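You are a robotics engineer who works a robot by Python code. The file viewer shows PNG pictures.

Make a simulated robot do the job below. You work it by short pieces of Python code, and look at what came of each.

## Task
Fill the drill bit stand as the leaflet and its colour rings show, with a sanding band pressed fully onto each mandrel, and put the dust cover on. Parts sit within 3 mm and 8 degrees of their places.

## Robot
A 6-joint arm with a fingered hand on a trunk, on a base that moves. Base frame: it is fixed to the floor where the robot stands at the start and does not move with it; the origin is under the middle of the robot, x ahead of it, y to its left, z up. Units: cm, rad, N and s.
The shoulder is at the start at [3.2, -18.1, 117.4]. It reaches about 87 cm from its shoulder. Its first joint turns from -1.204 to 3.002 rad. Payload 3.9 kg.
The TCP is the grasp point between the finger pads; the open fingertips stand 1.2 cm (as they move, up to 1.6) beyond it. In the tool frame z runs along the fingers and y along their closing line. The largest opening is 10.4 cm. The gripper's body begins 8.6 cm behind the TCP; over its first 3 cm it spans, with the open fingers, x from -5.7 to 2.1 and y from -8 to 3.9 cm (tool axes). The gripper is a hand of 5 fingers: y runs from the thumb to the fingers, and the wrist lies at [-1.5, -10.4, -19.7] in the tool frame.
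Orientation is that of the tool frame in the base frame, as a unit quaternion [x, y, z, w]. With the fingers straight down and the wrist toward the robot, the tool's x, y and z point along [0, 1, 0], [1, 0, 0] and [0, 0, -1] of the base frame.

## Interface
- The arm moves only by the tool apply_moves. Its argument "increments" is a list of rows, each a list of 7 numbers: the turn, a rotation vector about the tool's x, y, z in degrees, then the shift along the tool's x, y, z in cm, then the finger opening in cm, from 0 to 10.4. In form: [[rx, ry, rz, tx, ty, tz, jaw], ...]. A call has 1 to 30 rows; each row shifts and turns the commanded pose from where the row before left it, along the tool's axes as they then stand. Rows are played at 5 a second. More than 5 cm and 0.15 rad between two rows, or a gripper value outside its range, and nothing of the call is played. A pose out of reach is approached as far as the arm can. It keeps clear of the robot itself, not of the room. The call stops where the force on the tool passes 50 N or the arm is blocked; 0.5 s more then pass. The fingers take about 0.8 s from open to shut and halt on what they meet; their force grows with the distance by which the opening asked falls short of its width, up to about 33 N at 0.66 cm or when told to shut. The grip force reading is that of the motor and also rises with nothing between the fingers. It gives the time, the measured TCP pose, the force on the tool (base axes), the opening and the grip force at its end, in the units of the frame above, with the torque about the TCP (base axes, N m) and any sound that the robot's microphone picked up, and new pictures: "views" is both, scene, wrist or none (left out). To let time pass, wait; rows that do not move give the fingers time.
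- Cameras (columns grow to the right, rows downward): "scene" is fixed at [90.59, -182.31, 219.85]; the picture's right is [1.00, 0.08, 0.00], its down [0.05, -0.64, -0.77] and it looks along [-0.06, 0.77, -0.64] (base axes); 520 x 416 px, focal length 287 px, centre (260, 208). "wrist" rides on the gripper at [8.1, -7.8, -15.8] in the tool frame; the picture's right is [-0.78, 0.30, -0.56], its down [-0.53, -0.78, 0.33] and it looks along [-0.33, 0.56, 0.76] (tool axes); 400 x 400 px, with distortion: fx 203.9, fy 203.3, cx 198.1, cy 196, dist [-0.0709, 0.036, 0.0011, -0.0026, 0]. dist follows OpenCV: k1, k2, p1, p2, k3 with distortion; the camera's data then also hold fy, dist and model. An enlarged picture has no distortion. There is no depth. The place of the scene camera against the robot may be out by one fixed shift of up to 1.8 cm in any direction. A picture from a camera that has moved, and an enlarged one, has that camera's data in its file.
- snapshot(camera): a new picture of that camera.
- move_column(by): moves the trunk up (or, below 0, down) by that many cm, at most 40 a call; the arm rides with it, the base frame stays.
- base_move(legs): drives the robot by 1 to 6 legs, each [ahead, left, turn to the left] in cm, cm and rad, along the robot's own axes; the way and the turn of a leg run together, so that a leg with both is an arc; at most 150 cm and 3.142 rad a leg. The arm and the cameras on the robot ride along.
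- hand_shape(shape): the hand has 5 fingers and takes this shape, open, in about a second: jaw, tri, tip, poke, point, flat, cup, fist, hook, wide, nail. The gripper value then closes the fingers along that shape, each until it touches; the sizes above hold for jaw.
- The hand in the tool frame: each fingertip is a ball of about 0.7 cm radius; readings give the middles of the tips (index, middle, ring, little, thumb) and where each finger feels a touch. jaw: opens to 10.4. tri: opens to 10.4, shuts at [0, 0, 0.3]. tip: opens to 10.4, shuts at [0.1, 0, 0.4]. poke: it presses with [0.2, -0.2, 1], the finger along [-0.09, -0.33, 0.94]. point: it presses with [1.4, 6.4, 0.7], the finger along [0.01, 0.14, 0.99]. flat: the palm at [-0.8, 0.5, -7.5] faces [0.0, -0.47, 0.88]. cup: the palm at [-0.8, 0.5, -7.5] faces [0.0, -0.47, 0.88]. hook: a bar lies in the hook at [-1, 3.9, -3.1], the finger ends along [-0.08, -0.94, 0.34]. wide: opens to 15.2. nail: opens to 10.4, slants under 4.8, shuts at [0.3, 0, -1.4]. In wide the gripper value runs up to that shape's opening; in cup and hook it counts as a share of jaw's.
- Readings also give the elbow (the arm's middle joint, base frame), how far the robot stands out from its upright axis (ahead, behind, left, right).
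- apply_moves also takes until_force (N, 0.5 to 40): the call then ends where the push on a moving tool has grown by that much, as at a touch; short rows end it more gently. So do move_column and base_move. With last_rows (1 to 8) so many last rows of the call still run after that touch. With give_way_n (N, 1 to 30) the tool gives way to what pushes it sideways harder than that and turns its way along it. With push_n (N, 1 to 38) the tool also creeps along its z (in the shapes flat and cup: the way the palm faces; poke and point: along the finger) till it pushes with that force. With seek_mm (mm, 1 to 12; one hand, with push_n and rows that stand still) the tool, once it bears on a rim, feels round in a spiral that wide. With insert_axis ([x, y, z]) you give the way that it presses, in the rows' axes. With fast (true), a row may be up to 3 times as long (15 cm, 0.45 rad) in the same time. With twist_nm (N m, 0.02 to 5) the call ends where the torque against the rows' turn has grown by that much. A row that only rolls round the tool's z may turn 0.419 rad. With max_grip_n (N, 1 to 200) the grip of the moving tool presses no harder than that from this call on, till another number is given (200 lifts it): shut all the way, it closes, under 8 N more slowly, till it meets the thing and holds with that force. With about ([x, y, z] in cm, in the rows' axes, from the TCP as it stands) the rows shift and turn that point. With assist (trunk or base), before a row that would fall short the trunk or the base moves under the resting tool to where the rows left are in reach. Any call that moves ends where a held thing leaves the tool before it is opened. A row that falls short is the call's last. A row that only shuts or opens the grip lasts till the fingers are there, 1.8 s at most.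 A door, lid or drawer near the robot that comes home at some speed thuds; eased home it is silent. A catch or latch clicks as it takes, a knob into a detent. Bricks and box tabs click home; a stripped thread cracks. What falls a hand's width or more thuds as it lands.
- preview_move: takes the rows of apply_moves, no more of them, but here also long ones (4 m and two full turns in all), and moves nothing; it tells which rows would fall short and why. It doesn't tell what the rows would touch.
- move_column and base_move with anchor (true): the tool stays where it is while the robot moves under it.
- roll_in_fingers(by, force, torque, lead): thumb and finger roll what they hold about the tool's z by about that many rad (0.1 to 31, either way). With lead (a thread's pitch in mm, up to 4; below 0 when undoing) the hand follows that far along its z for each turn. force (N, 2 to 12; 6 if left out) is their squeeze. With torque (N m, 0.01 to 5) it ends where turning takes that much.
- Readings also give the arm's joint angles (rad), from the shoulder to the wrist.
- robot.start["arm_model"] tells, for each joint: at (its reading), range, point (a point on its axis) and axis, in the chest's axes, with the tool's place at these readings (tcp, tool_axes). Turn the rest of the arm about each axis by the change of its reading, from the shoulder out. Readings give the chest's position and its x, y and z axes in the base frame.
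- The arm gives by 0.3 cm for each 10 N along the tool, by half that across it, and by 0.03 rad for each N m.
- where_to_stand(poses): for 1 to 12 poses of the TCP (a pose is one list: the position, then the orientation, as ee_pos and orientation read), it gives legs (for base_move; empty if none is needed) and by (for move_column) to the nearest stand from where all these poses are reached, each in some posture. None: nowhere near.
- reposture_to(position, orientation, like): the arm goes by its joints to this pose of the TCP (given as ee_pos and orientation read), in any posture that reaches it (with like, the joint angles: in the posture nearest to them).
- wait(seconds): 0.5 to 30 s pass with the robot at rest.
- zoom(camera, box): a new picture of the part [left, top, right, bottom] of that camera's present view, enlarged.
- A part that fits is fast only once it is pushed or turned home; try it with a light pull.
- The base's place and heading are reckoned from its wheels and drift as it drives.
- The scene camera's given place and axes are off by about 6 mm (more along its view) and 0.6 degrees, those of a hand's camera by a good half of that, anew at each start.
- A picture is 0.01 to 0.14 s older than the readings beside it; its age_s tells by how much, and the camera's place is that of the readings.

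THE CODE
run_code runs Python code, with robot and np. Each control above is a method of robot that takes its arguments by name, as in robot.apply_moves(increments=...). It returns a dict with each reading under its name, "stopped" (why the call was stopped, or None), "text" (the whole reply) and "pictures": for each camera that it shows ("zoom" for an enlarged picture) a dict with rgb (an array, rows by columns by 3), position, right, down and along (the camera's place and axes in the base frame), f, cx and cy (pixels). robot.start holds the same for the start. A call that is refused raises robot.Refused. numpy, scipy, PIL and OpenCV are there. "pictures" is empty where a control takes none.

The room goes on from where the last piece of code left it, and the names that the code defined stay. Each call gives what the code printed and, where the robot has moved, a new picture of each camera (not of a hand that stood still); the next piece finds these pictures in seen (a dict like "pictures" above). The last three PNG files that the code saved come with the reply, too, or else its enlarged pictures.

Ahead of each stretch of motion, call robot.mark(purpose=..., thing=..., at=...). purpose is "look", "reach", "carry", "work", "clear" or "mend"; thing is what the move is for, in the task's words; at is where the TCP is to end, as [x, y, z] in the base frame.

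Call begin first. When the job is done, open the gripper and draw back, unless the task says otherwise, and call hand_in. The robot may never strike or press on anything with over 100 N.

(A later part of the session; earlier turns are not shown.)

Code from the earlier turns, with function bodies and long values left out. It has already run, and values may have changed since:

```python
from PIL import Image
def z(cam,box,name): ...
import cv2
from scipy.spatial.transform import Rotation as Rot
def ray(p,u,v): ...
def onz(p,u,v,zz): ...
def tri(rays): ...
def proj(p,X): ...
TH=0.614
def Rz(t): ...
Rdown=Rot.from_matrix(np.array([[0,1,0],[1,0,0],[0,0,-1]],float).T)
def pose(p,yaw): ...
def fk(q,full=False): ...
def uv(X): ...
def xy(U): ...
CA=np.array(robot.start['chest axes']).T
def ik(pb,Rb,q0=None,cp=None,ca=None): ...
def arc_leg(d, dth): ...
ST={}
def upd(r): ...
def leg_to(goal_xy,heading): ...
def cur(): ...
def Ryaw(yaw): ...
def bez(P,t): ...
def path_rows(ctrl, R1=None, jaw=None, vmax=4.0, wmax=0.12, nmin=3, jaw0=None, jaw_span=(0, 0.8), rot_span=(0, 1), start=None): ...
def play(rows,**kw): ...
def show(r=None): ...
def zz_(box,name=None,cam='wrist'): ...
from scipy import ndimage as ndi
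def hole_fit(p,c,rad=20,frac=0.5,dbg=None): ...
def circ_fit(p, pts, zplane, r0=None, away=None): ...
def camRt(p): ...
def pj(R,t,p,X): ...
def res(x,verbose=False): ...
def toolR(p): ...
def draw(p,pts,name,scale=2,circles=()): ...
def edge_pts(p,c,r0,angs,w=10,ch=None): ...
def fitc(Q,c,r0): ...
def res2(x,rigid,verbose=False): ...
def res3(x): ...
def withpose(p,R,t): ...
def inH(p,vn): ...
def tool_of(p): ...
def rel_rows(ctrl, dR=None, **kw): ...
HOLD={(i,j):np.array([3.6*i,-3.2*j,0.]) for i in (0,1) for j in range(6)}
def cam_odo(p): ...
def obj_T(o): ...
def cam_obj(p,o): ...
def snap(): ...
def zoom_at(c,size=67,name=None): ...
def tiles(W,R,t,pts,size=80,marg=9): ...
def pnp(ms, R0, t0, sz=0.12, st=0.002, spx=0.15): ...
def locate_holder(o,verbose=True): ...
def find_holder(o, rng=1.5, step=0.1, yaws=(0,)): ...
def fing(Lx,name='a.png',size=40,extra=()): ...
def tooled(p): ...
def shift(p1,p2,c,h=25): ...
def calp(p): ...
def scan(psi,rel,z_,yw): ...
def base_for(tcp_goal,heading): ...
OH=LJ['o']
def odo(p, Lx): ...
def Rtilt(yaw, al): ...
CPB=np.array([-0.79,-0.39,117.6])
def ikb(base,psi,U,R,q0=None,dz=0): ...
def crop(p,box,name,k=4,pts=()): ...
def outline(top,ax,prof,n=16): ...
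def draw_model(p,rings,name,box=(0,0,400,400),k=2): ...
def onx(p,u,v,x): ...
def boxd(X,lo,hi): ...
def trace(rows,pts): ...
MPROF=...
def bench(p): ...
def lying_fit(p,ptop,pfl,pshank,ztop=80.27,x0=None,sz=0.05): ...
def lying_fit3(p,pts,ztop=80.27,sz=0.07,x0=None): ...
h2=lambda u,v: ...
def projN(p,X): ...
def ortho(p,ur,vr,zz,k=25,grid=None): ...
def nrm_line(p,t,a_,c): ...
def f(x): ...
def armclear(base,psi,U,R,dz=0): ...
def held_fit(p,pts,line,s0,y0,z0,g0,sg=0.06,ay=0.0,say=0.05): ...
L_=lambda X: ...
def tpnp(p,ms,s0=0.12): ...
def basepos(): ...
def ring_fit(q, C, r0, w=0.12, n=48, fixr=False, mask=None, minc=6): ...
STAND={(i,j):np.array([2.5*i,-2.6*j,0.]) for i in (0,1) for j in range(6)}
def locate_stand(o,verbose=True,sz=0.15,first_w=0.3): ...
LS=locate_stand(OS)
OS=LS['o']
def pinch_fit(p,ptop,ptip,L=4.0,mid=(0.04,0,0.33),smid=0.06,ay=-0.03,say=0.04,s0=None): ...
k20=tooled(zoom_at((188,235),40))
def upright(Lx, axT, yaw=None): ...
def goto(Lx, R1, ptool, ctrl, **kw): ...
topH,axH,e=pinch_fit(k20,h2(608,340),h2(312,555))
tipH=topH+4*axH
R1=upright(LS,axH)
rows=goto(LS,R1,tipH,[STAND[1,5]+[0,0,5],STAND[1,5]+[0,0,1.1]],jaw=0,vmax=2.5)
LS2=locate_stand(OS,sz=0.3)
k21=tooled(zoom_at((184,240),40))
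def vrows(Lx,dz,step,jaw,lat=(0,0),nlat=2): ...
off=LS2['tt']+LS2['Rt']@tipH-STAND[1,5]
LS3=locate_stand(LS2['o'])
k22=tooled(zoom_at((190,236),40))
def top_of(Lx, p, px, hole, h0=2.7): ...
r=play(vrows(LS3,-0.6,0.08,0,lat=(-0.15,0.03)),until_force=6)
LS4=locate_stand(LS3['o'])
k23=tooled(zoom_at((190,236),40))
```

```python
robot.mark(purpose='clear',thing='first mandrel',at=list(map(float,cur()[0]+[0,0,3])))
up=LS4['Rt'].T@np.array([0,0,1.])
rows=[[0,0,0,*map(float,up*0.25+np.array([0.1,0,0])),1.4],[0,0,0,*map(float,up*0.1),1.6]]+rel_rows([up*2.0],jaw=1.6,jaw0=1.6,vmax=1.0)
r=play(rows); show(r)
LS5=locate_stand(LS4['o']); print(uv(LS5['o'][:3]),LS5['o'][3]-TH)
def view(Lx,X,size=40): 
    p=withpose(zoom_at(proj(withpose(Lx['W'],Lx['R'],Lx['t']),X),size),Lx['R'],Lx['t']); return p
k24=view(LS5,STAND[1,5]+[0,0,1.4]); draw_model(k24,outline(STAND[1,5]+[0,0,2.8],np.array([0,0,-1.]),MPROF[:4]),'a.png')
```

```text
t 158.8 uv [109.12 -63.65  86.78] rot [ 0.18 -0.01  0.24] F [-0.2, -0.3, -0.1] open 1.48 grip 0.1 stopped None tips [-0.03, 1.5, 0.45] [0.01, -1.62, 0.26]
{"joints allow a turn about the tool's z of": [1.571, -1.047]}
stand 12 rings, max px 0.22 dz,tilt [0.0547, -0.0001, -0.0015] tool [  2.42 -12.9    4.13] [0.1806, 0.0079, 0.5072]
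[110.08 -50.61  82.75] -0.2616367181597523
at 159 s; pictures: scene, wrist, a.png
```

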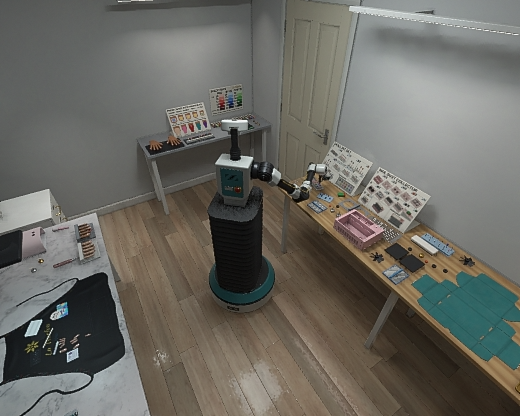

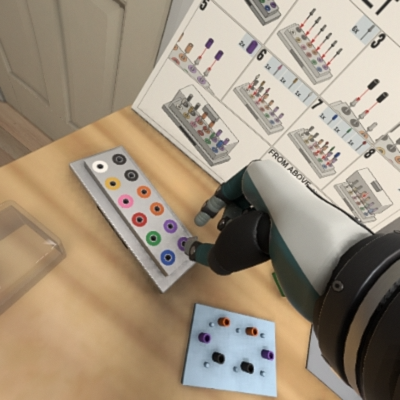

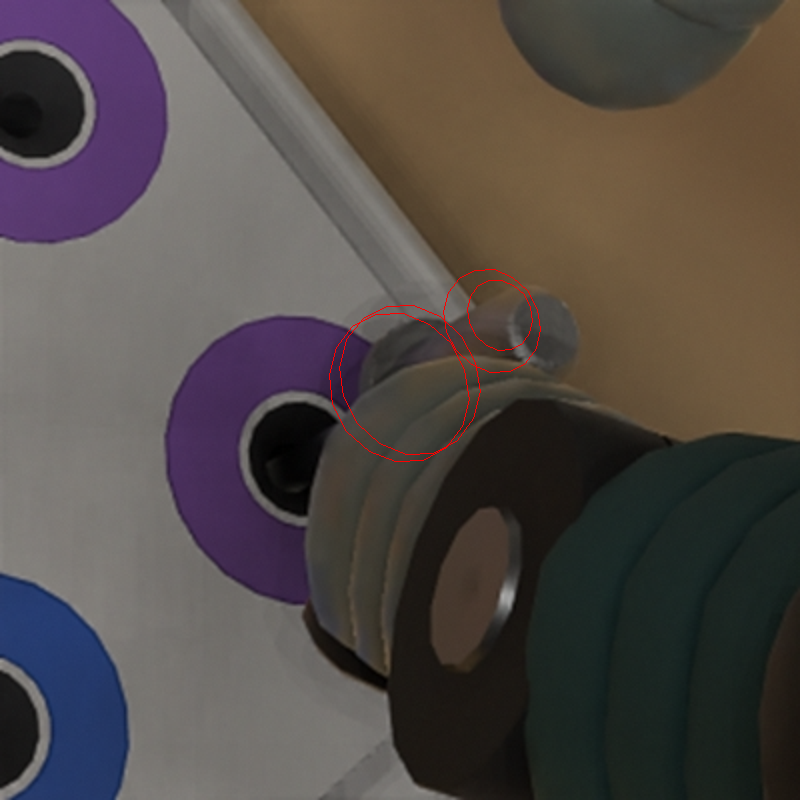

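```python
def leaf(p,vr,sr,k=60,name='a.png'):
    # rectify onto the leaflet's plane: foot at u0, leaning back
    u0=123.0; ln=np.radians(30)
    ss=np.arange(sr[1],sr[0],-1/k); vs=np.arange(vr[1],vr[0],-1/k); S_,V_=np.meshgrid(ss,vs,indexing='ij')
    X=np.stack([u0+S_*np.sin(ln),V_,80+S_*np.cos(ln)],-1); a_,b_=projN(p,X)
    Image.fromarray(cv2.remap(p['rgb'],a_.astype(np.float32),b_.astype(np.float32),cv2.INTER_CUBIC)).save(name)
l1=bench(zz_([165,5,245,85])); leaf(l1,(-56,-42),(8,21),60,'a.png')
l2=bench(zz_([330,60,400,130])); leaf(l2,(-76,-62),(15,27),60,'b.png')
l3=bench(zz_([170,85,250,165])); leaf(l3,(-62,-44),(0,13),50,'c.png')
```

```text
at 159 s; pictures: a.png, b.png, c.png
```

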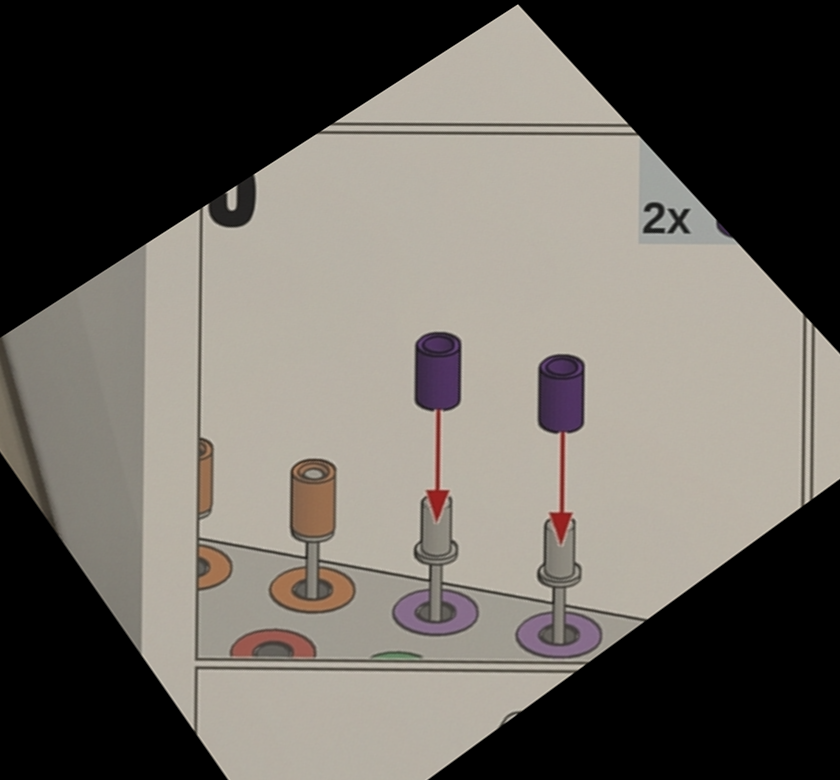

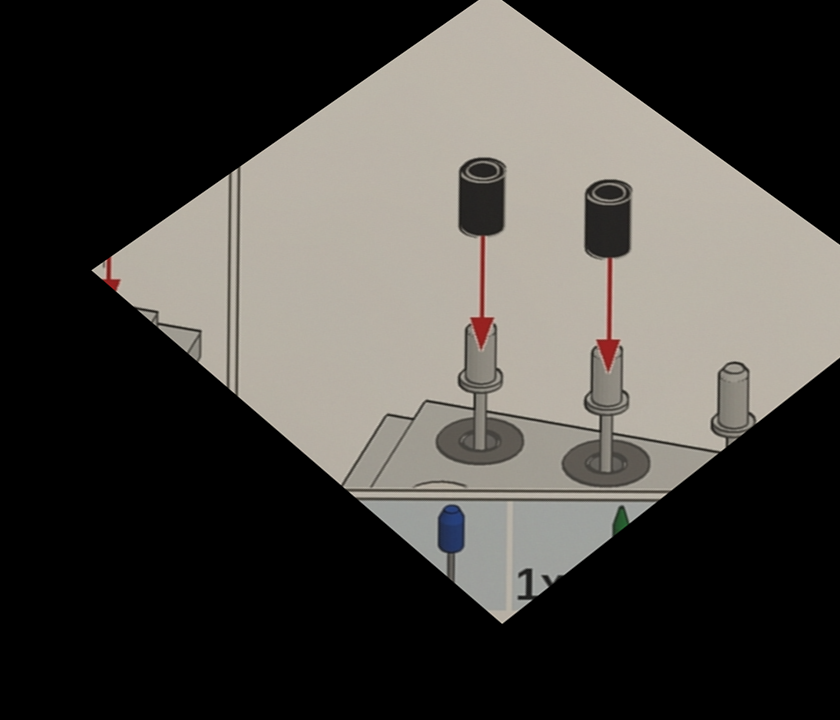

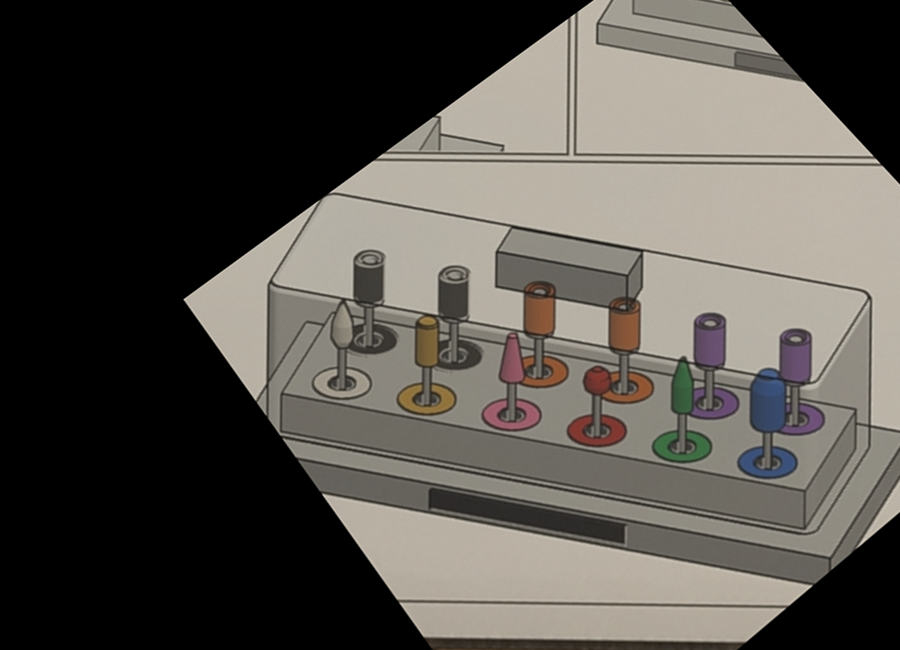

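```python
def chest_rel():
    x,y,h=ST['robot x, y, heading']; Bi=Rz(-h)
    return Bi.apply(np.array(ST['chest position'])-[x,y,0]),Bi.as_matrix()@np.array(ST['chest axes']).T
CPn,CAn=chest_rel(); print(CPn)
def armclear(base,psi,U,R,ch=None):
    cpb,cab=ch or chest_rel()
    Bh=Rz(TH+psi); cp=xy([base[0],base[1],0])+Bh.apply(cpb); ca=Bh.as_matrix()@cab
    q,e,pts=ik(xy(U),R.as_matrix(),q0=np.array([0.6,0.7,0,1.25,0.4,-1.25,0.4]),cp=cp,ca=ca)
    P=np.array([uv(x) for x in pts]); S=np.concatenate([np.linspace(P[i],P[i+1],15) for i in (2,3,4)])
    dbox=boxd(S,[87.5,-131,70],[105,-103,88.5]).min(); dtab=boxd(S,[81.5,-300,70],[150,-42,81.5]).min()
    return f"q2 {q[1]:.2f} q4 {q[3]:.2f} e{e:.1f} box {dbox:.1f} tab {dtab:.1f}"
for ch in (None,(CPB,CA)):
  for psi in (0.8,0.9):
    for dv in (0,4):
        print(psi,dv,'far',armclear((50,-151-dv),psi,[134.3,-151,84.2],Rtilt(0.25,0),ch),'| near',armclear((50,-148-dv),psi,[130.6,-148,84.2],Rtilt(0.25,0),ch),'| carry',armclear((44,-122-dv),psi,[44+77,-122,95],Rtilt(0.25,0),ch),'| set',armclear((33,-58-dv),psi,[110.5,-58,85.3],Rtilt(0.25,0),ch))
```

```text
[ -2.18  -0.63 123.5 ]
0.8 0 far q2 0.55 q4 0.46 e0.0 box 29.6 tab 22.4 | near q2 0.58 q4 0.95 e0.0 box 27.2 tab 19.6 | carry q2 0.71 q4 1.40 e0.0 box 16.2 tab 21.9 | set q2 0.62 q4 1.21 e0.0 box 36.6 tab 18.6
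0.8 4 far q2 0.48 q4 0.23 e0.3 box 30.7 tab 22.5 | near q2 0.50 q4 0.87 e0.0 box 27.5 tab 20.0 | carry q2 0.59 q4 1.34 e0.0 box 15.7 tab 21.5 | set q2 0.52 q4 1.14 e0.0 box 36.5 tab 18.5
0.9 0 far q2 0.69 q4 0.72 e0.0 box 30.0 tab 21.9 | near q2 0.74 q4 1.08 e0.0 box 28.4 tab 19.6 | carry q2 0.96 q4 1.51 e0.0 box 19.4 tab 24.7 | set q2 0.80 q4 1.32 e0.0 box 33.8 tab 19.5
0.9 4 far q2 0.62 q4 0.61 e0.0 box 30.3 tab 22.4 | near q2 0.65 q4 1.01 e0.0 box 28.3 tab 19.3 | carry q2 0.80 q4 1.45 e0.0 box 17.5 tab 22.5 | set q2 0.69 q4 1.26 e0.0 box 33.7 tab 18.7
0.8 0 far q2 0.63 q4 0.87 e0.0 box 28.5 tab 18.2 | near q2 0.68 q4 1.18 e0.0 box 27.0 tab 15.9 | carry q2 0.80 q4 1.51 e0.0 box 13.2 tab 18.1 | set q2 0.73 q4 1.40 e0.0 box 33.1 tab 15.5
0.8 4 far q2 0.55 q4 0.78 e0.0 box 29.0 tab 18.7 | near q2 0.58 q4 1.11 e0.0 box 26.9 tab 15.9 | carry q2 0.66 q4 1.45 e0.0 box 12.0 tab 17.3 | set q2 0.61 q4 1.33 e0.0 box 33.4 tab 15.0
0.9 0 far q2 0.80 q4 1.01 e0.0 box 30.1 tab 17.9 | near q2 0.88 q4 1.29 e0.0 box 28.7 tab 17.0 | carry q2 1.14 q4 1.62 e0.0 box 19.4 tab 23.4 | set q2 0.97 q4 1.50 e0.0 box 29.7 tab 18.1
0.9 4 far q2 0.71 q4 0.94 e0.0 box 30.0 tab 17.8 | near q2 0.76 q4 1.23 e0.0 box 28.3 tab 16.1 | carry q2 0.91 q4 1.56 e0.0 box 15.6 tab 19.2 | set q2 0.82 q4 1.44 e0.0 box 29.8 tab 16.1
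at 159 s; pictures: none, as the robot has not moved
```

```python
PSI=0.92; HY=0.38
def carry_pose(z_=95):
    x,y,h=ST['robot x, y, heading']
    rel=Rz(-PSI).apply([77,2,0]); return np.array([x,y,z_])+Rz(h).apply(rel),Rz(h-PSI+HY)*Rdown
def rise_rows(jaw,first=4.5,vmax=3.5,**kw):
    p,R=cur(); g,Rg=carry_pose()
    return path_rows([p+[0,0,first],np.r_[0.5*(p+g)[:2],g[2]],g],Rg,jaw=jaw,vmax=vmax,rot_span=(0.2,1),**kw)
def wpt(o,X): Ro,to=obj_T(o); return Ro@np.array(X,float)+to
def drive_holder(k):
    U=uv(wpt(OH,HOLD[k])); yo=OH[3]-TH
    g=xy([min(U[0]-83,uv(OH[:3])[0]-80.8),U[1]-2,0])
    r=upd(robot.base_move(legs=[leg_to(g,TH+PSI+yo)])); show(r); print('base',basepos()); return r
def relocate_holder(rng=2.5):
    global OH
    sc_,o2=find_holder(OH,rng=rng,step=0.1,yaws=np.arange(-0.06,0.061,0.02)); Lx=locate_holder(o2)
    print('score',round(float(sc_),2),'holder moved in odometry by',uv(Lx['o'][:3]-OH[:3])[:2],round(Lx['o'][3]-OH[3],3)); return Lx
K=(0,1)
robot.mark(purpose='reach',thing='second mandrel',at=list(map(float,wpt(OH,HOLD[K]+[0,0,2.6]))))
r=play(rise_rows(1.6,first=3)); show(r)
r=drive_holder(K)
LH=relocate_holder()
Wv=withpose(LH['W'],LH['R'],LH['t'])
hv=withpose(zoom_at(proj(Wv,[1.8,-8,1]),110),LH['R'],LH['t']); draw(hv,[proj(hv,X) for X in HOLD.values()],'a.png')
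```

```text
t 160.2 uv [109.41 -70.8   95.1 ] rot [-0.   -0.    0.25] F [-0.5, -0.5, 1.0] open 1.48 grip 0.1 stopped None tips [-0.03, 1.5, 0.45] [0.01, -1.62, 0.26]
{"joints allow a turn about the tool's z of": [1.745, -1.222]}
t 167.3 uv [ 120.71 -152.89   95.21] rot [-0.   -0.    0.34] F [-1.3, -0.3, -0.1] open 1.48 grip 0.1 stopped None tips [-0.03, 1.5, 0.45] [0.01, -1.62, 0.26]
base (array([  43.75, -151.4 ]), 0.869)
holder 8 holes, max px 0.06 dz,tilt [-0.0523, -0.0002, -0.0004] tool [-8.53 -9.73 13.47] [-0.0004, -0.0026, 0.3528]
score 3.74 holder moved in odometry by [-1.18  1.59] -0.021
at 167 s; pictures: scene, wrist, a.png
```

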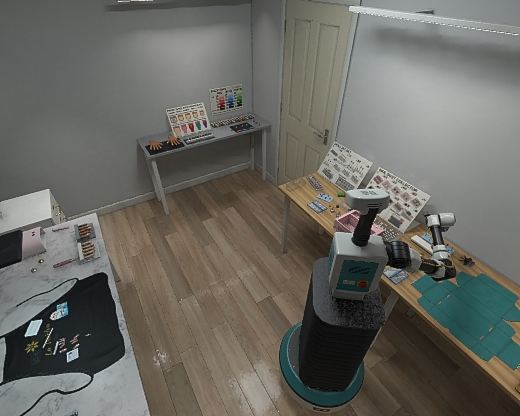

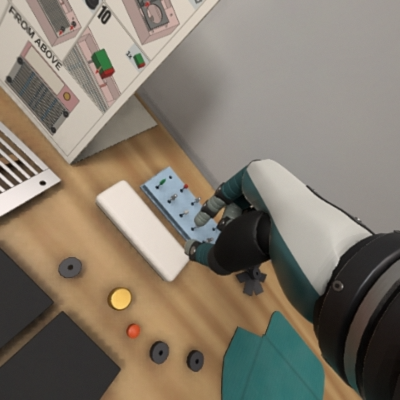

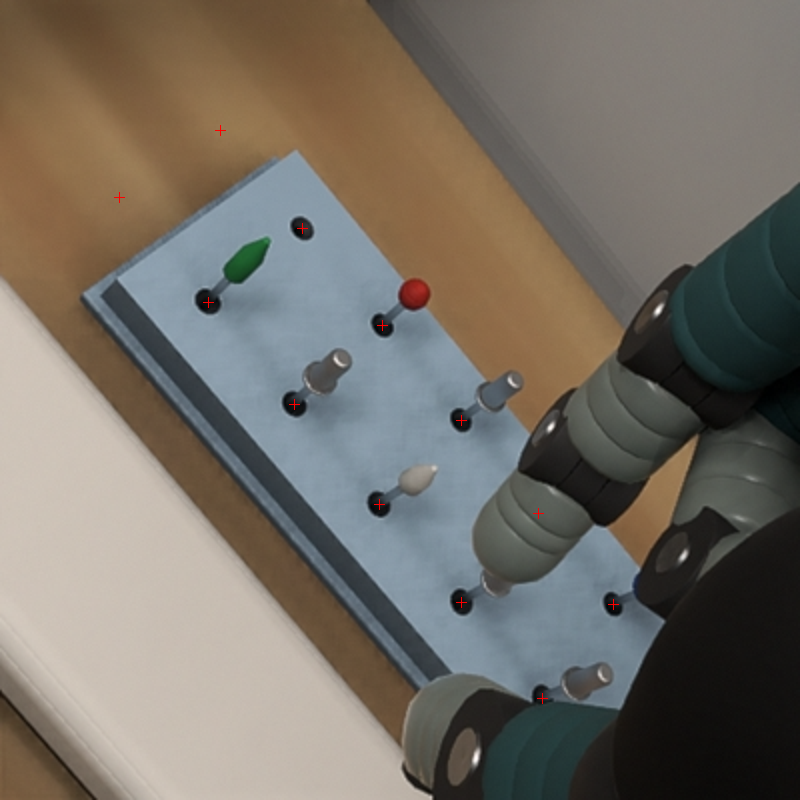

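```python
def find_holder(o,rng=4.5,step=0.12,yaws=(0,)):
    W=snap(); im=W['rgb'].astype(np.float32); g=im.mean(2)
    dog=np.log(cv2.GaussianBlur(g,(0,0),3.5)+5)-np.log(cv2.GaussianBlur(g,(0,0),1.0)+5)
    blue=cv2.GaussianBlur(((im[...,2]>im[...,0]+10)&(g>50)).astype(np.float32),(0,0),3)
    wood=cv2.GaussianBlur(((im[...,0]>im[...,2]+18)&(g>70)).astype(np.float32),(0,0),3)
    sc=dog*blue-0.5*wood+0.1*blue
    R,t=cam_odo(W); best=[]; q=withpose(W,R,t)
    Xs=np.array(list(HOLD.values())); cen=Xs.mean(0)
    dd=np.array([(a_,b_,0) for a_ in np.arange(-rng,rng+1e-6,step) for b_ in np.arange(-rng,rng+1e-6,step)])
    for dy in yaws:
        Ro=Rz(o[3]+dy).as_matrix(); o0=o[:3]+Rz(o[3]).apply(cen)-Ro@cen
        a_,b_=projN(q,(Xs@Ro.T+o0)[None]+dd[:,None])
        v=ndi.map_coordinates(sc,[b_,a_],order=1,cval=0).sum(1)
        i=np.argmax(v); best.append((v[i],np.r_[o0+dd[i],o[3]+dy]))
    return max(best,key=lambda x:x[0])
def relocate_holder():
    sc_,o2=find_holder(OH,yaws=np.arange(-0.08,0.081,0.02)); Lx=locate_holder(o2)
    print('score',round(float(sc_),2),'holder moved in odometry by',uv(Lx['o'][:3]-OH[:3])[:2],round(Lx['o'][3]-OH[3],3)); return Lx
def rebase(oold,onew):
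    # carry the drift seen at one object over to the others
    global OH,OS
    dth=onew[3]-oold[3]
    def mv(o): return np.r_[onew[:3]+Rz(dth).apply(o[:3]-oold[:3]),o[3]+dth]
    OH,OS=mv(OH),mv(OS)
OS=LS5['o']
LH=relocate_holder()
print('stand before',uv(OS[:3])); OS0=OS.copy(); OH=LH['o']
print([armclear(basepos()[0],basepos()[1],uv(wpt(OH,HOLD[k]+[0,0,2.6])),Rtilt(0.35,0),ch) for k in ((0,1),(0,3)) for ch in (None,(CPB,CA))])
```

```text
holder 8 holes, max px 0.1 dz,tilt [-0.0532, -0.0003, -0.0003] tool [-8.53 -6.53 13.47] [-0.0005, -0.0025, 0.3531]
score 4.43 holder moved in odometry by [-1.24 -1.61] -0.021
stand before [110.08 -50.61  82.75]
['q2 0.62 q4 0.27 e0.3 box 29.4 tab 22.5', 'q2 0.71 q4 0.79 e0.0 box 28.4 tab 19.4', 'q2 0.74 q4 0.50 e0.0 box 33.8 tab 22.4', 'q2 0.84 q4 0.88 e0.0 box 33.9 tab 19.4']
at 167 s; pictures: 376_zoom.png, 377_zoom.png
```

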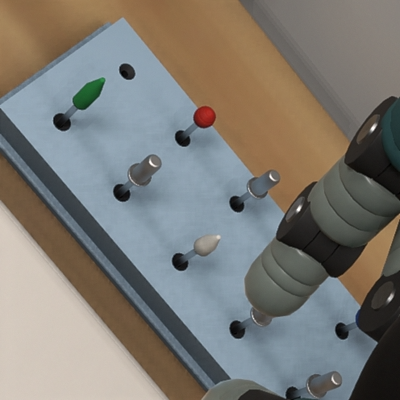

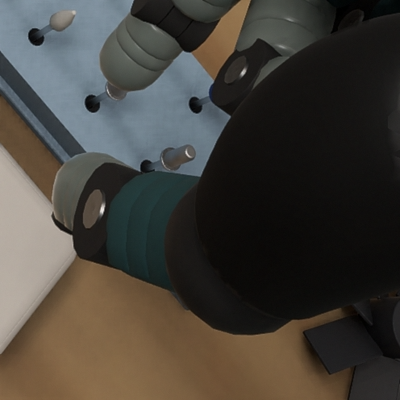

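```python
REL=np.r_[110.09-130.6,-50.6+144.9,82.75-81.62,-0.267]
def stand_from_holder(o): return np.r_[o[:3]+Rz(o[3]).apply(REL[:3]),o[3]+REL[3]]
def holder_from_stand(o): th=o[3]-REL[3]; return np.r_[o[:3]-Rz(th).apply(REL[:3]),th]
PIN=np.array([0.04,0,0.35])
def Rlevel(yaw): return (Rz(yaw)*Rdown).as_matrix()
def approach(Lx,tgt,R1,jaw,ptool=None,h=3.0,vmax=3.0,**kw):
    ptool=PIN if ptool is None else ptool; tgt=np.array(tgt,float)
    p0=Lx['tt']+Lx['Rt']@ptool; hz=max(h+1.5,min(p0[2]-tgt[2],h+4))
    rows=goto(Lx,R1,ptool,[tgt+[0,0,hz],tgt+[0,0,h+1],tgt+[0,0,h],tgt+[0,0,h*0.5],tgt],jaw=jaw,vmax=vmax,rot_span=(0,0.7),jaw_span=(0,0.6),**kw)
    # soften the end
    last=np.array(rows[-1]); 
    if np.linalg.norm(last[3:6])>0.7: rows=rows[:-1]+[list(map(float,np.r_[last[:6]*w,last[6]])) for w in (0.65,0.35)]
    return rows
def otrace(Lx,rows,pt):
    R,t=Lx['Rt'],Lx['tt'].copy(); out=[]
    for w in rows:
        t=t+R@np.array(w[3:6]); R=R@Rot.from_rotvec(np.radians(w[:3])).as_matrix(); out.append(t+R@pt)
    return np.array(out)
def safe_play(rows,**kw):
    pv=robot.preview_move(increments=rows)['text'].split('\n')[0]
    if not pv.startswith('every'): raise RuntimeError(pv)
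    r=play(rows,**kw); show(r); return r
def bright(p,k=1.3): q=dict(p); q['rgb']=np.clip(p['rgb']*k,0,255).astype(np.uint8); q.pop('_s',None); return q
def grip_view(Lx,s_,prof,name='a.png'):
    p=tooled(zoom_at((195,232),36)); draw_model(bright(p),outline(PIN-[0,0,s_],np.array([0,0,1.]),prof),name); return p
r=upd(robot.move_column(by=-6)); show(r)
LH=locate_holder(OH); OH=LH['o']
tgt=HOLD[K]+[0,0,2.25]
rows=approach(LH,tgt,Rlevel(HY),1.5,h=2.2); print(otrace(LH,rows,PIN)-tgt)
r=safe_play(rows)
LH=locate_holder(OH); OH=LH['o']; print('pin',LH['tt']+LH['Rt']@PIN-HOLD[K])
gv=grip_view(LH,0.5,MPROF[:4])
```

```text
t 168.7 uv [ 120.76 -152.84   89.24] rot [-0.   -0.    0.34] F [-0.4, -0.6, 0.0] open 1.48 grip 0.1 stopped None tips [-0.03, 1.5, 0.45] [0.01, -1.62, 0.26]
holder 6 holes, max px 0.07 dz,tilt [-0.0404, -0.0002, 0.0006] tool [-8.53 -6.5   7.58] [-0.0023, -0.0007, 0.3523]
[[-7.32 -2.8   4.97]
 [-5.27 -2.02  4.85]
 [-2.84 -1.08  4.46]
 [-0.63 -0.24  3.34]
 [-0.01 -0.    1.31]
 [-0.   -0.    0.46]
 [-0.    0.    0.  ]]
t 171.4 uv [ 129.33 -149.77   83.97] rot [-0.   -0.    0.36] F [0.2, 1.4, 1.4] open 1.4 grip 0.0 stopped None tips [0.08, 1.41, 0.38] [0.01, -1.62, 0.26]
{"joints allow a turn about the tool's z of": [0.873, -0.349]}
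holder 6 holes, max px 0.12 dz,tilt [-0.0549, -0.0004, 0.001] tool [ 0.06 -3.36  2.25] [-0.0003, -0.0038, 0.3788]
pin [ 0.05 -0.12  1.9 ]
at 171 s; pictures: scene, wrist, a.png
```

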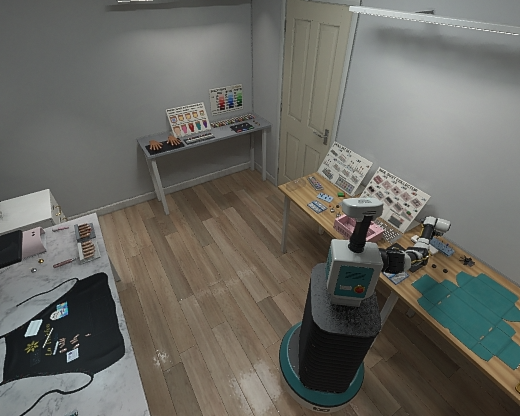

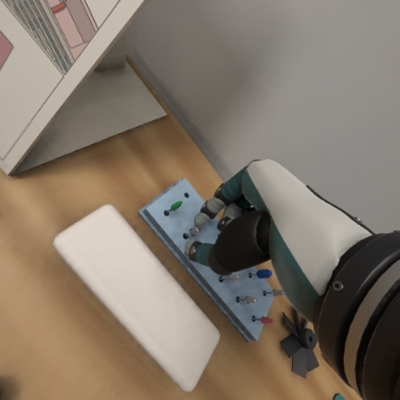

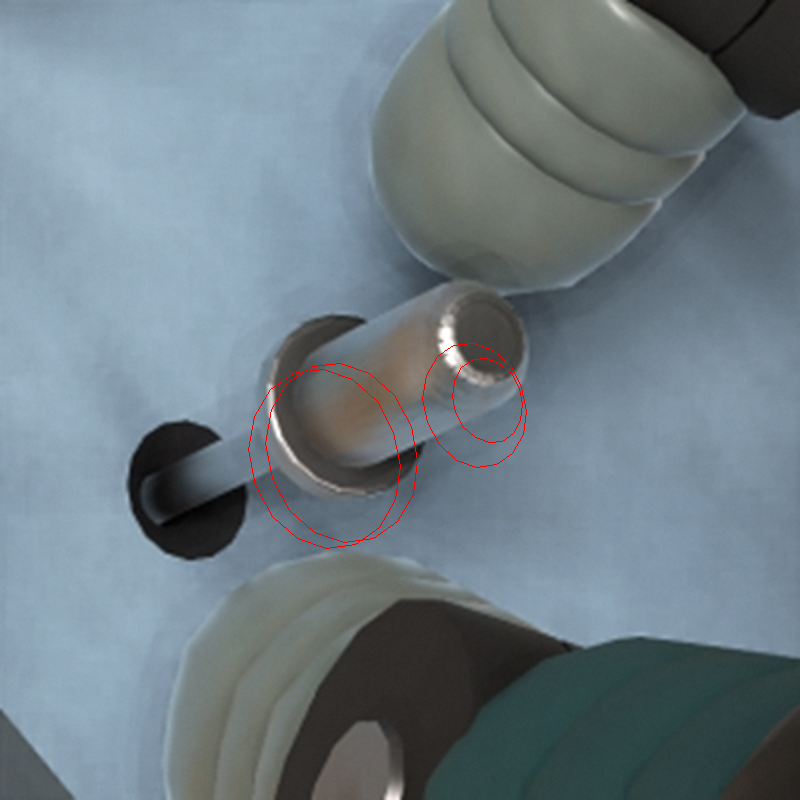

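```python
import inspect
LH=locate_holder(LH['o'])
gv=grip_view(LH,0.5,MPROF)
top=onz(withpose(gv,LH['R'],LH['t']),*h2(483,334),2.73)
print('top',top,'hole',HOLD[K],'pin',LH['tt']+LH['Rt']@PIN)
print(ST['text'] if 'text' in ST else ST)
```

```text
holder 7 holes, max px 0.11 dz,tilt [-0.0548, -0.0004, 0.001] tool [ 0.06 -3.36  2.25] [-0.0003, -0.0038, 0.3789]
top [ 0.02 -3.01  2.73] hole [ 0.  -3.2  0. ] pin [ 0.05 -3.32  1.9 ]
clock: 171.4
ee_pos: [192.0, -47.9, 83.97]
orientation: [0.295, 0.956, 0.0, 0.002]
ft_force: [0.2, 1.4, 1.4]
ft_torque: [0.0, -0.03, 0.01]
opening: 1.4
finger_force: 0.0
shape: tip
fingertips: [[0.08, 1.41, 0.38], [-0.8, -0.41, -4.72], [-2.47, -0.67, -5.46], [-3.63, -0.84, -6.2], [0.01, -1.62, 0.26]]
joint angles: [0.852, 0.717, 0.0, 0.845, 0.457, -1.082, 0.058]
elbow: [164.58, -79.29, 101.63]
joints allow a turn about the tool's z of: [0.873, -0.349]
trunk travel left (down, up): [-28.0, 17.7]
robot x, y, heading: [122.98, -98.52, 1.483]
stands out: [60.8, 30.5, 28.4, 70.9]
chest position: [123.47, -99.18, 117.77]
chest axes: [[0.0868, 0.9927, -0.0843], [-0.9962, 0.0874, 0.0041], [0.0114, 0.0836, 0.9964]]
at 171 s; pictures: a.png
```

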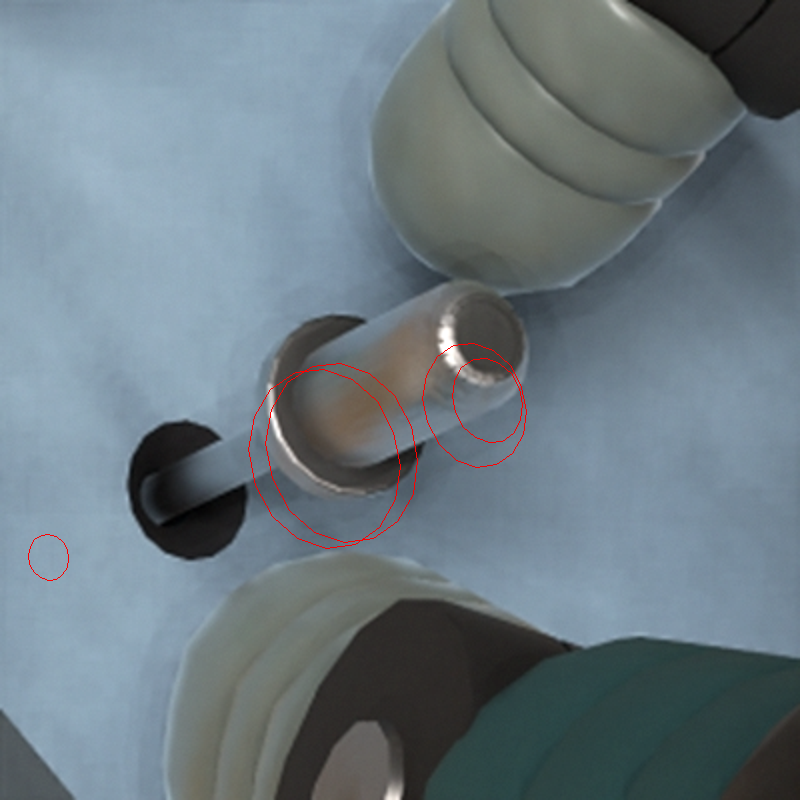

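```python
tg=np.array([0.02,-3.035,2.23])
robot.mark(purpose="reach",thing="second mandrel",at=[float(v) for v in wpt(LH['o'],tg)])
d=LH['Rt'].T@(tg-(LH['tt']+LH['Rt']@PIN)); print(d)
r=play([[0,0,0,*map(float,d*0.5),1.3],[0,0,0,*map(float,d*0.5),1.15]]); show(r)
LH=locate_holder(LH['o']); print('pin',LH['tt']+LH['Rt']@PIN)
gv=grip_view(LH,0.5,MPROF)
```

```text
[ 0.28  0.08 -0.33]
t 172.8 uv [ 129.39 -149.64   84.5 ] rot [-0.01 -0.    0.36] F [0.1, 0.7, 0.0] open 1.09 grip 0.0 stopped None tips [0.12, 1.36, 0.41] [-0.02, -1.4, 0.31]
{"joints allow a turn about the tool's z of": [0.873, -0.349]}
holder 7 holes, max px 0.16 dz,tilt [-0.0946, 0.0012, 0.0001] tool [ 0.05 -3.07  2.67] [-0.0003, -0.0024, 0.3786]
pin [ 0.03 -3.03  2.32]
at 173 s; pictures: scene, wrist, a.png
```

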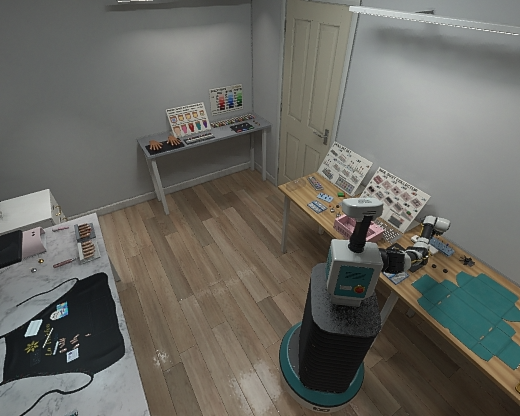

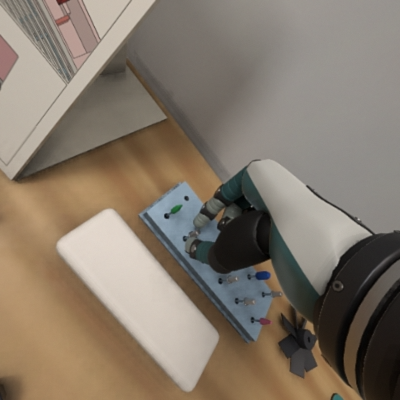

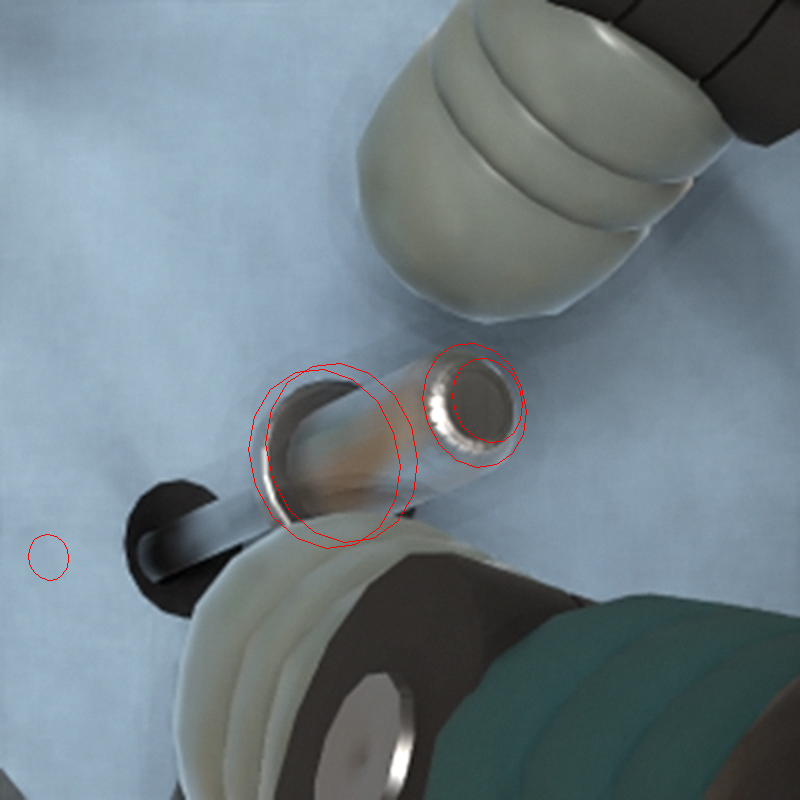

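```python
d=LH['Rt'].T@np.array([0,0,-0.06])
r=play([[0,0,0,*map(float,d),0.8],[0,0,0,0,0,0,0.0],[0,0,0,0,0,0,0.0]],max_grip_n=5); show(r); print(r['text'])
LH=locate_holder(LH['o']); print('pin',LH['tt']+LH['Rt']@PIN)
gv=grip_view(LH,0.5,MPROF)
```

```text
t 174.2 uv [ 129.49 -149.5    84.29] rot [-0.   -0.    0.36] F [0.0, 0.8, -0.7] open 0.55 grip 2.8 stopped None tips [0.11, 0.68, 0.3] [-0.04, -0.87, 0.28]
{'mean force': [-0.07, 0.06, 0.19], 'touch': [[-0.1, 0.24, 0.34], None, None, None, [-0.18, -0.32, 0.37]], "joints allow a turn about the tool's z of": [0.873, -0.349]}
clock: 174.2
ee_pos: [191.97, -47.59, 84.29]
orientation: [0.295, 0.956, 0.0, 0.002]
ft_force: [0.0, 0.8, -0.7]
mean force: [-0.07, 0.06, 0.19]
ft_torque: [0.02, -0.02, -0.01]
opening: 0.55
finger_force: 2.8
shape: tip
fingertips: [[0.11, 0.68, 0.3], [-0.91, -0.27, -5.32], [-2.41, -0.73, -6.1], [-3.58, -0.83, -6.68], [-0.04, -0.87, 0.28]]
touch: [[-0.1, 0.24, 0.34], -, -, -, [-0.18, -0.32, 0.37]]
joint angles: [0.86, 0.712, 0.0, 0.848, 0.447, -1.091, 0.061]
elbow: [164.64, -79.5, 101.62]
joints allow a turn about the tool's z of: [0.873, -0.349]
trunk travel left (down, up): [-28.0, 17.7]
robot x, y, heading: [122.98, -98.52, 1.483]
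stands out: [61.2, 30.5, 28.4, 70.6]
chest position: [123.47, -99.18, 117.77]
chest axes: [[0.0868, 0.9927, -0.0843], [-0.9962, 0.0874, 0.0041], [0.0114, 0.0836, 0.9964]]
holder 7 holes, max px 0.11 dz,tilt [-0.0305, 0.0008, 0.0012] tool [ 0.03 -2.98  2.66] [-0.0009, -0.0037, 0.3787]
pin [ 0.02 -2.94  2.31]
at 174 s; pictures: scene, wrist, a.png
```

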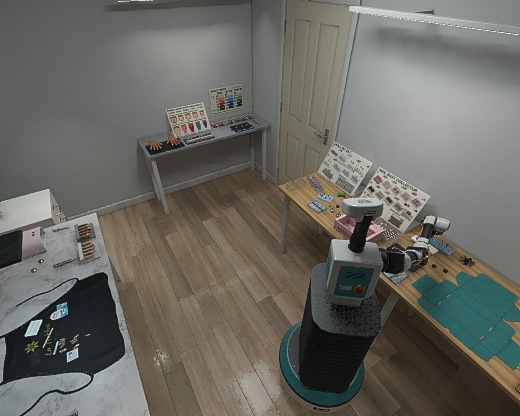

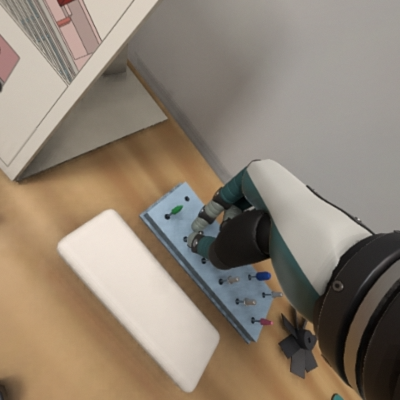

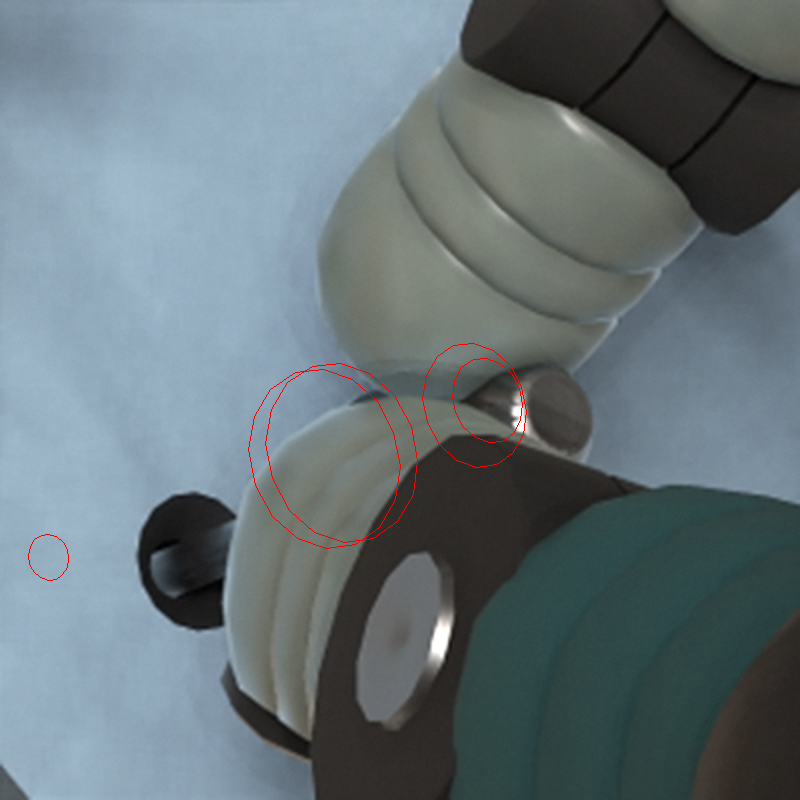

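```python
q=withpose(gv,LH['R'],LH['t'])
for zt in (2.65,2.73,2.8):
    tp=onz(q,*h2(555,412),zt); print(zt,tp,LH['Rt'].T@(tp-LH['tt']))
print('shank at mouth',onz(q,*h2(205,558),0.0),'hole',onz(q,*h2(197,561),0.0))
print(MPROF)
```

```text
2.65 [ 0.38 -3.26  2.65] [-0.4   0.21  0.02]
2.73 [ 0.32 -3.24  2.73] [-0.35  0.17 -0.06]
2.8 [ 0.27 -3.22  2.8 ] [-0.31  0.13 -0.13]
shank at mouth [ 0.04 -3.23  0.  ] hole [-0.   -3.21  0.  ]
[(0, 0.19), (0.1, 0.28), (1.2, 0.42), (1.35, 0.42), (4.0, 0.118)]
at 174 s; pictures: none, as the robot has not moved
```

```python
tg=np.array([0.0,-3.19,2.28])
d=LH['Rt'].T@(tg-(LH['tt']+LH['Rt']@PIN)); print(d)
r=play([[0,0,0,0,0,0,0.9],[0,0,0,*map(float,d*0.6),0.95],[0,0,0,*map(float,d*0.4),0.95]]); show(r)
LH=locate_holder(LH['o']); print('pin',LH['tt']+LH['Rt']@PIN)
gv=grip_view(LH,0.5,MPROF)
```

```text
[-0.23 -0.11  0.03]
t 175.7 uv [ 129.18 -149.76   84.22] rot [-0.   -0.    0.36] F [0.6, -1.4, 0.1] open 1.06 grip 0.1 stopped None tips [0.07, 1.19, 0.44] [-0.01, -1.27, 0.33]
{"joints allow a turn about the tool's z of": [0.873, -0.349]}
holder 8 holes, max px 0.7 dz,tilt [-0.0134, -0.0005, -0.0] tool [ 0.04 -3.25  2.59] [-0.001, -0.0034, 0.3781]
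pin [ 0.03 -3.22  2.24]
at 176 s; pictures: scene, wrist, a.png
```

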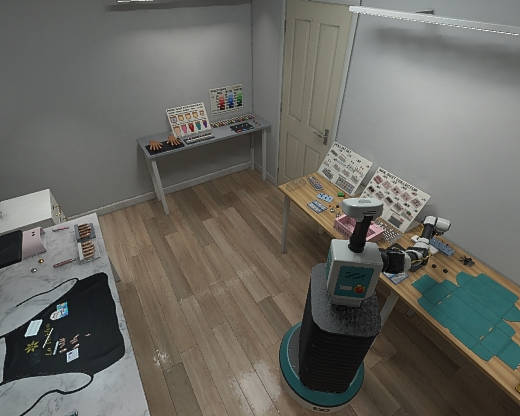

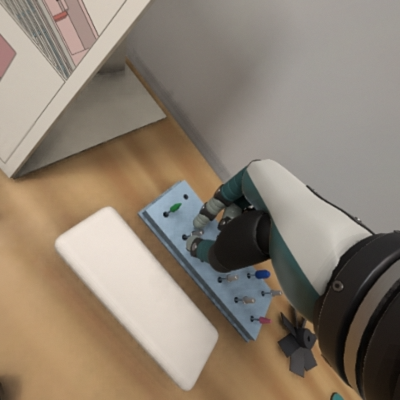

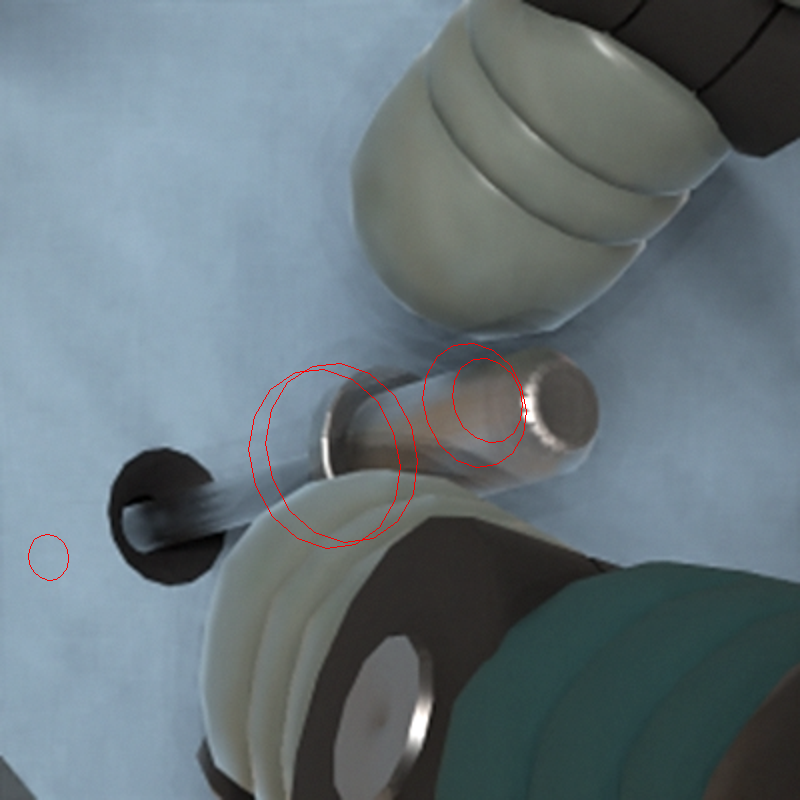

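```python
q=withpose(gv,LH['R'],LH['t'])
for zt in (2.8,2.95,3.05,3.15):
    tp=onz(q,*h2(563,401),zt); print(zt,tp,LH['Rt'].T@(tp-LH['tt']))
print('shank at mouth',onz(q,*h2(170,516),0.0))
import matplotlib
```

```text
2.8 [ 0.3  -3.47  2.8 ] [-0.29  0.16 -0.21]
2.95 [ 0.2  -3.42  2.95] [-0.21  0.08 -0.36]
3.05 [ 0.13 -3.39  3.05] [-0.15  0.03 -0.46]
3.15 [ 0.06 -3.35  3.15] [-0.1  -0.02 -0.56]
shank at mouth [ 0.01 -3.22  0.  ]
Traceback (most recent call last):
  File "code127", line 5, in <module>
    import matplotlib
ModuleNotFoundError: No module named 'matplotlib'
at 176 s; pictures: none, as the robot has not moved
```

```python
ims=[]
for k in [(0,3),(0,4),(1,5),(0,1)]:
    p=view(LH,HOLD[k]+[0,0,1.5],36)
    draw_model(bright(p),outline(HOLD[k]+[0,0,3.05],np.array([0,0,-1.]),MPROF),'t.png')
    ims.append(np.array(Image.open('t.png').convert('RGB')))
Image.fromarray(np.vstack([np.hstack(ims[:2]),np.hstack(ims[2:])])).resize((1200,1200)).save('a.png')
import os; os.remove('t.png')
```

```text
at 176 s; pictures: a.png
```

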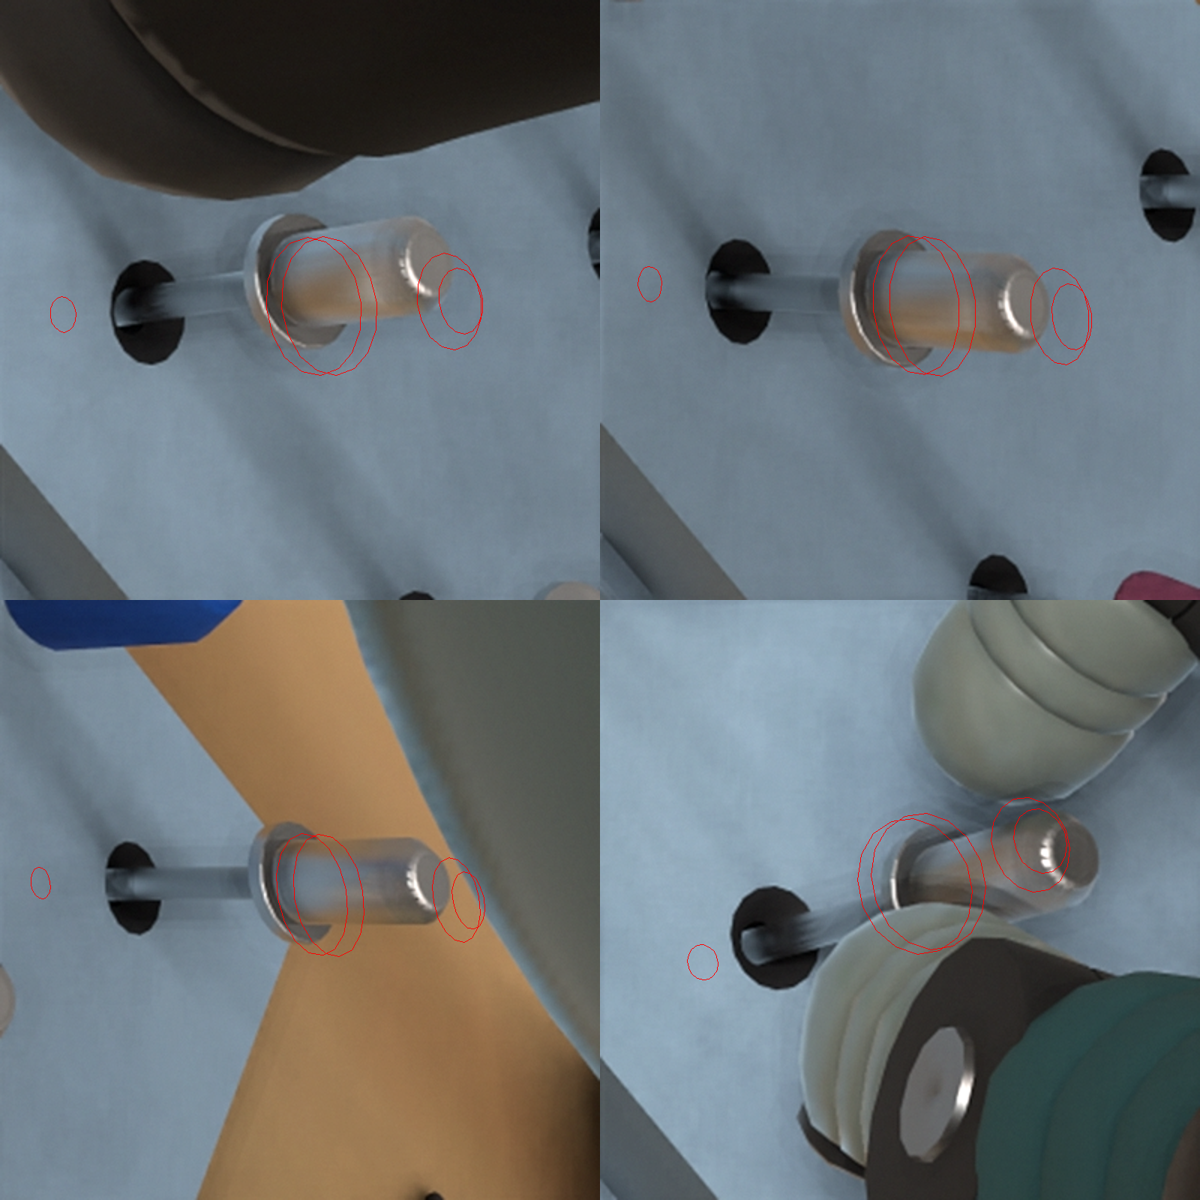

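```python
r=play([[0,0,0,-0.19,0.08,-0.06,0.95],[0,0,0,0,0,0,0.95]]); show(r)
LH=locate_holder(LH['o']); print('pin',LH['tt']+LH['Rt']@PIN)
gv=grip_view(LH,0.5,MPROF)
```

```text
t 176.3 uv [ 129.46 -149.86   84.25] rot [-0.   -0.    0.36] F [-1.0, 0.6, 0.5] open 1.06 grip 0.1 stopped None tips [0.07, 1.19, 0.44] [-0.01, -1.27, 0.33]
{"joints allow a turn about the tool's z of": [0.873, -0.349]}
holder 7 holes, max px 0.34 dz,tilt [0.0268, -0.0004, 0.0009] tool [ 0.14 -3.38  2.66] [-0.0011, -0.0025, 0.379]
pin [ 0.13 -3.35  2.31]
at 176 s; pictures: scene, wrist, a.png
```

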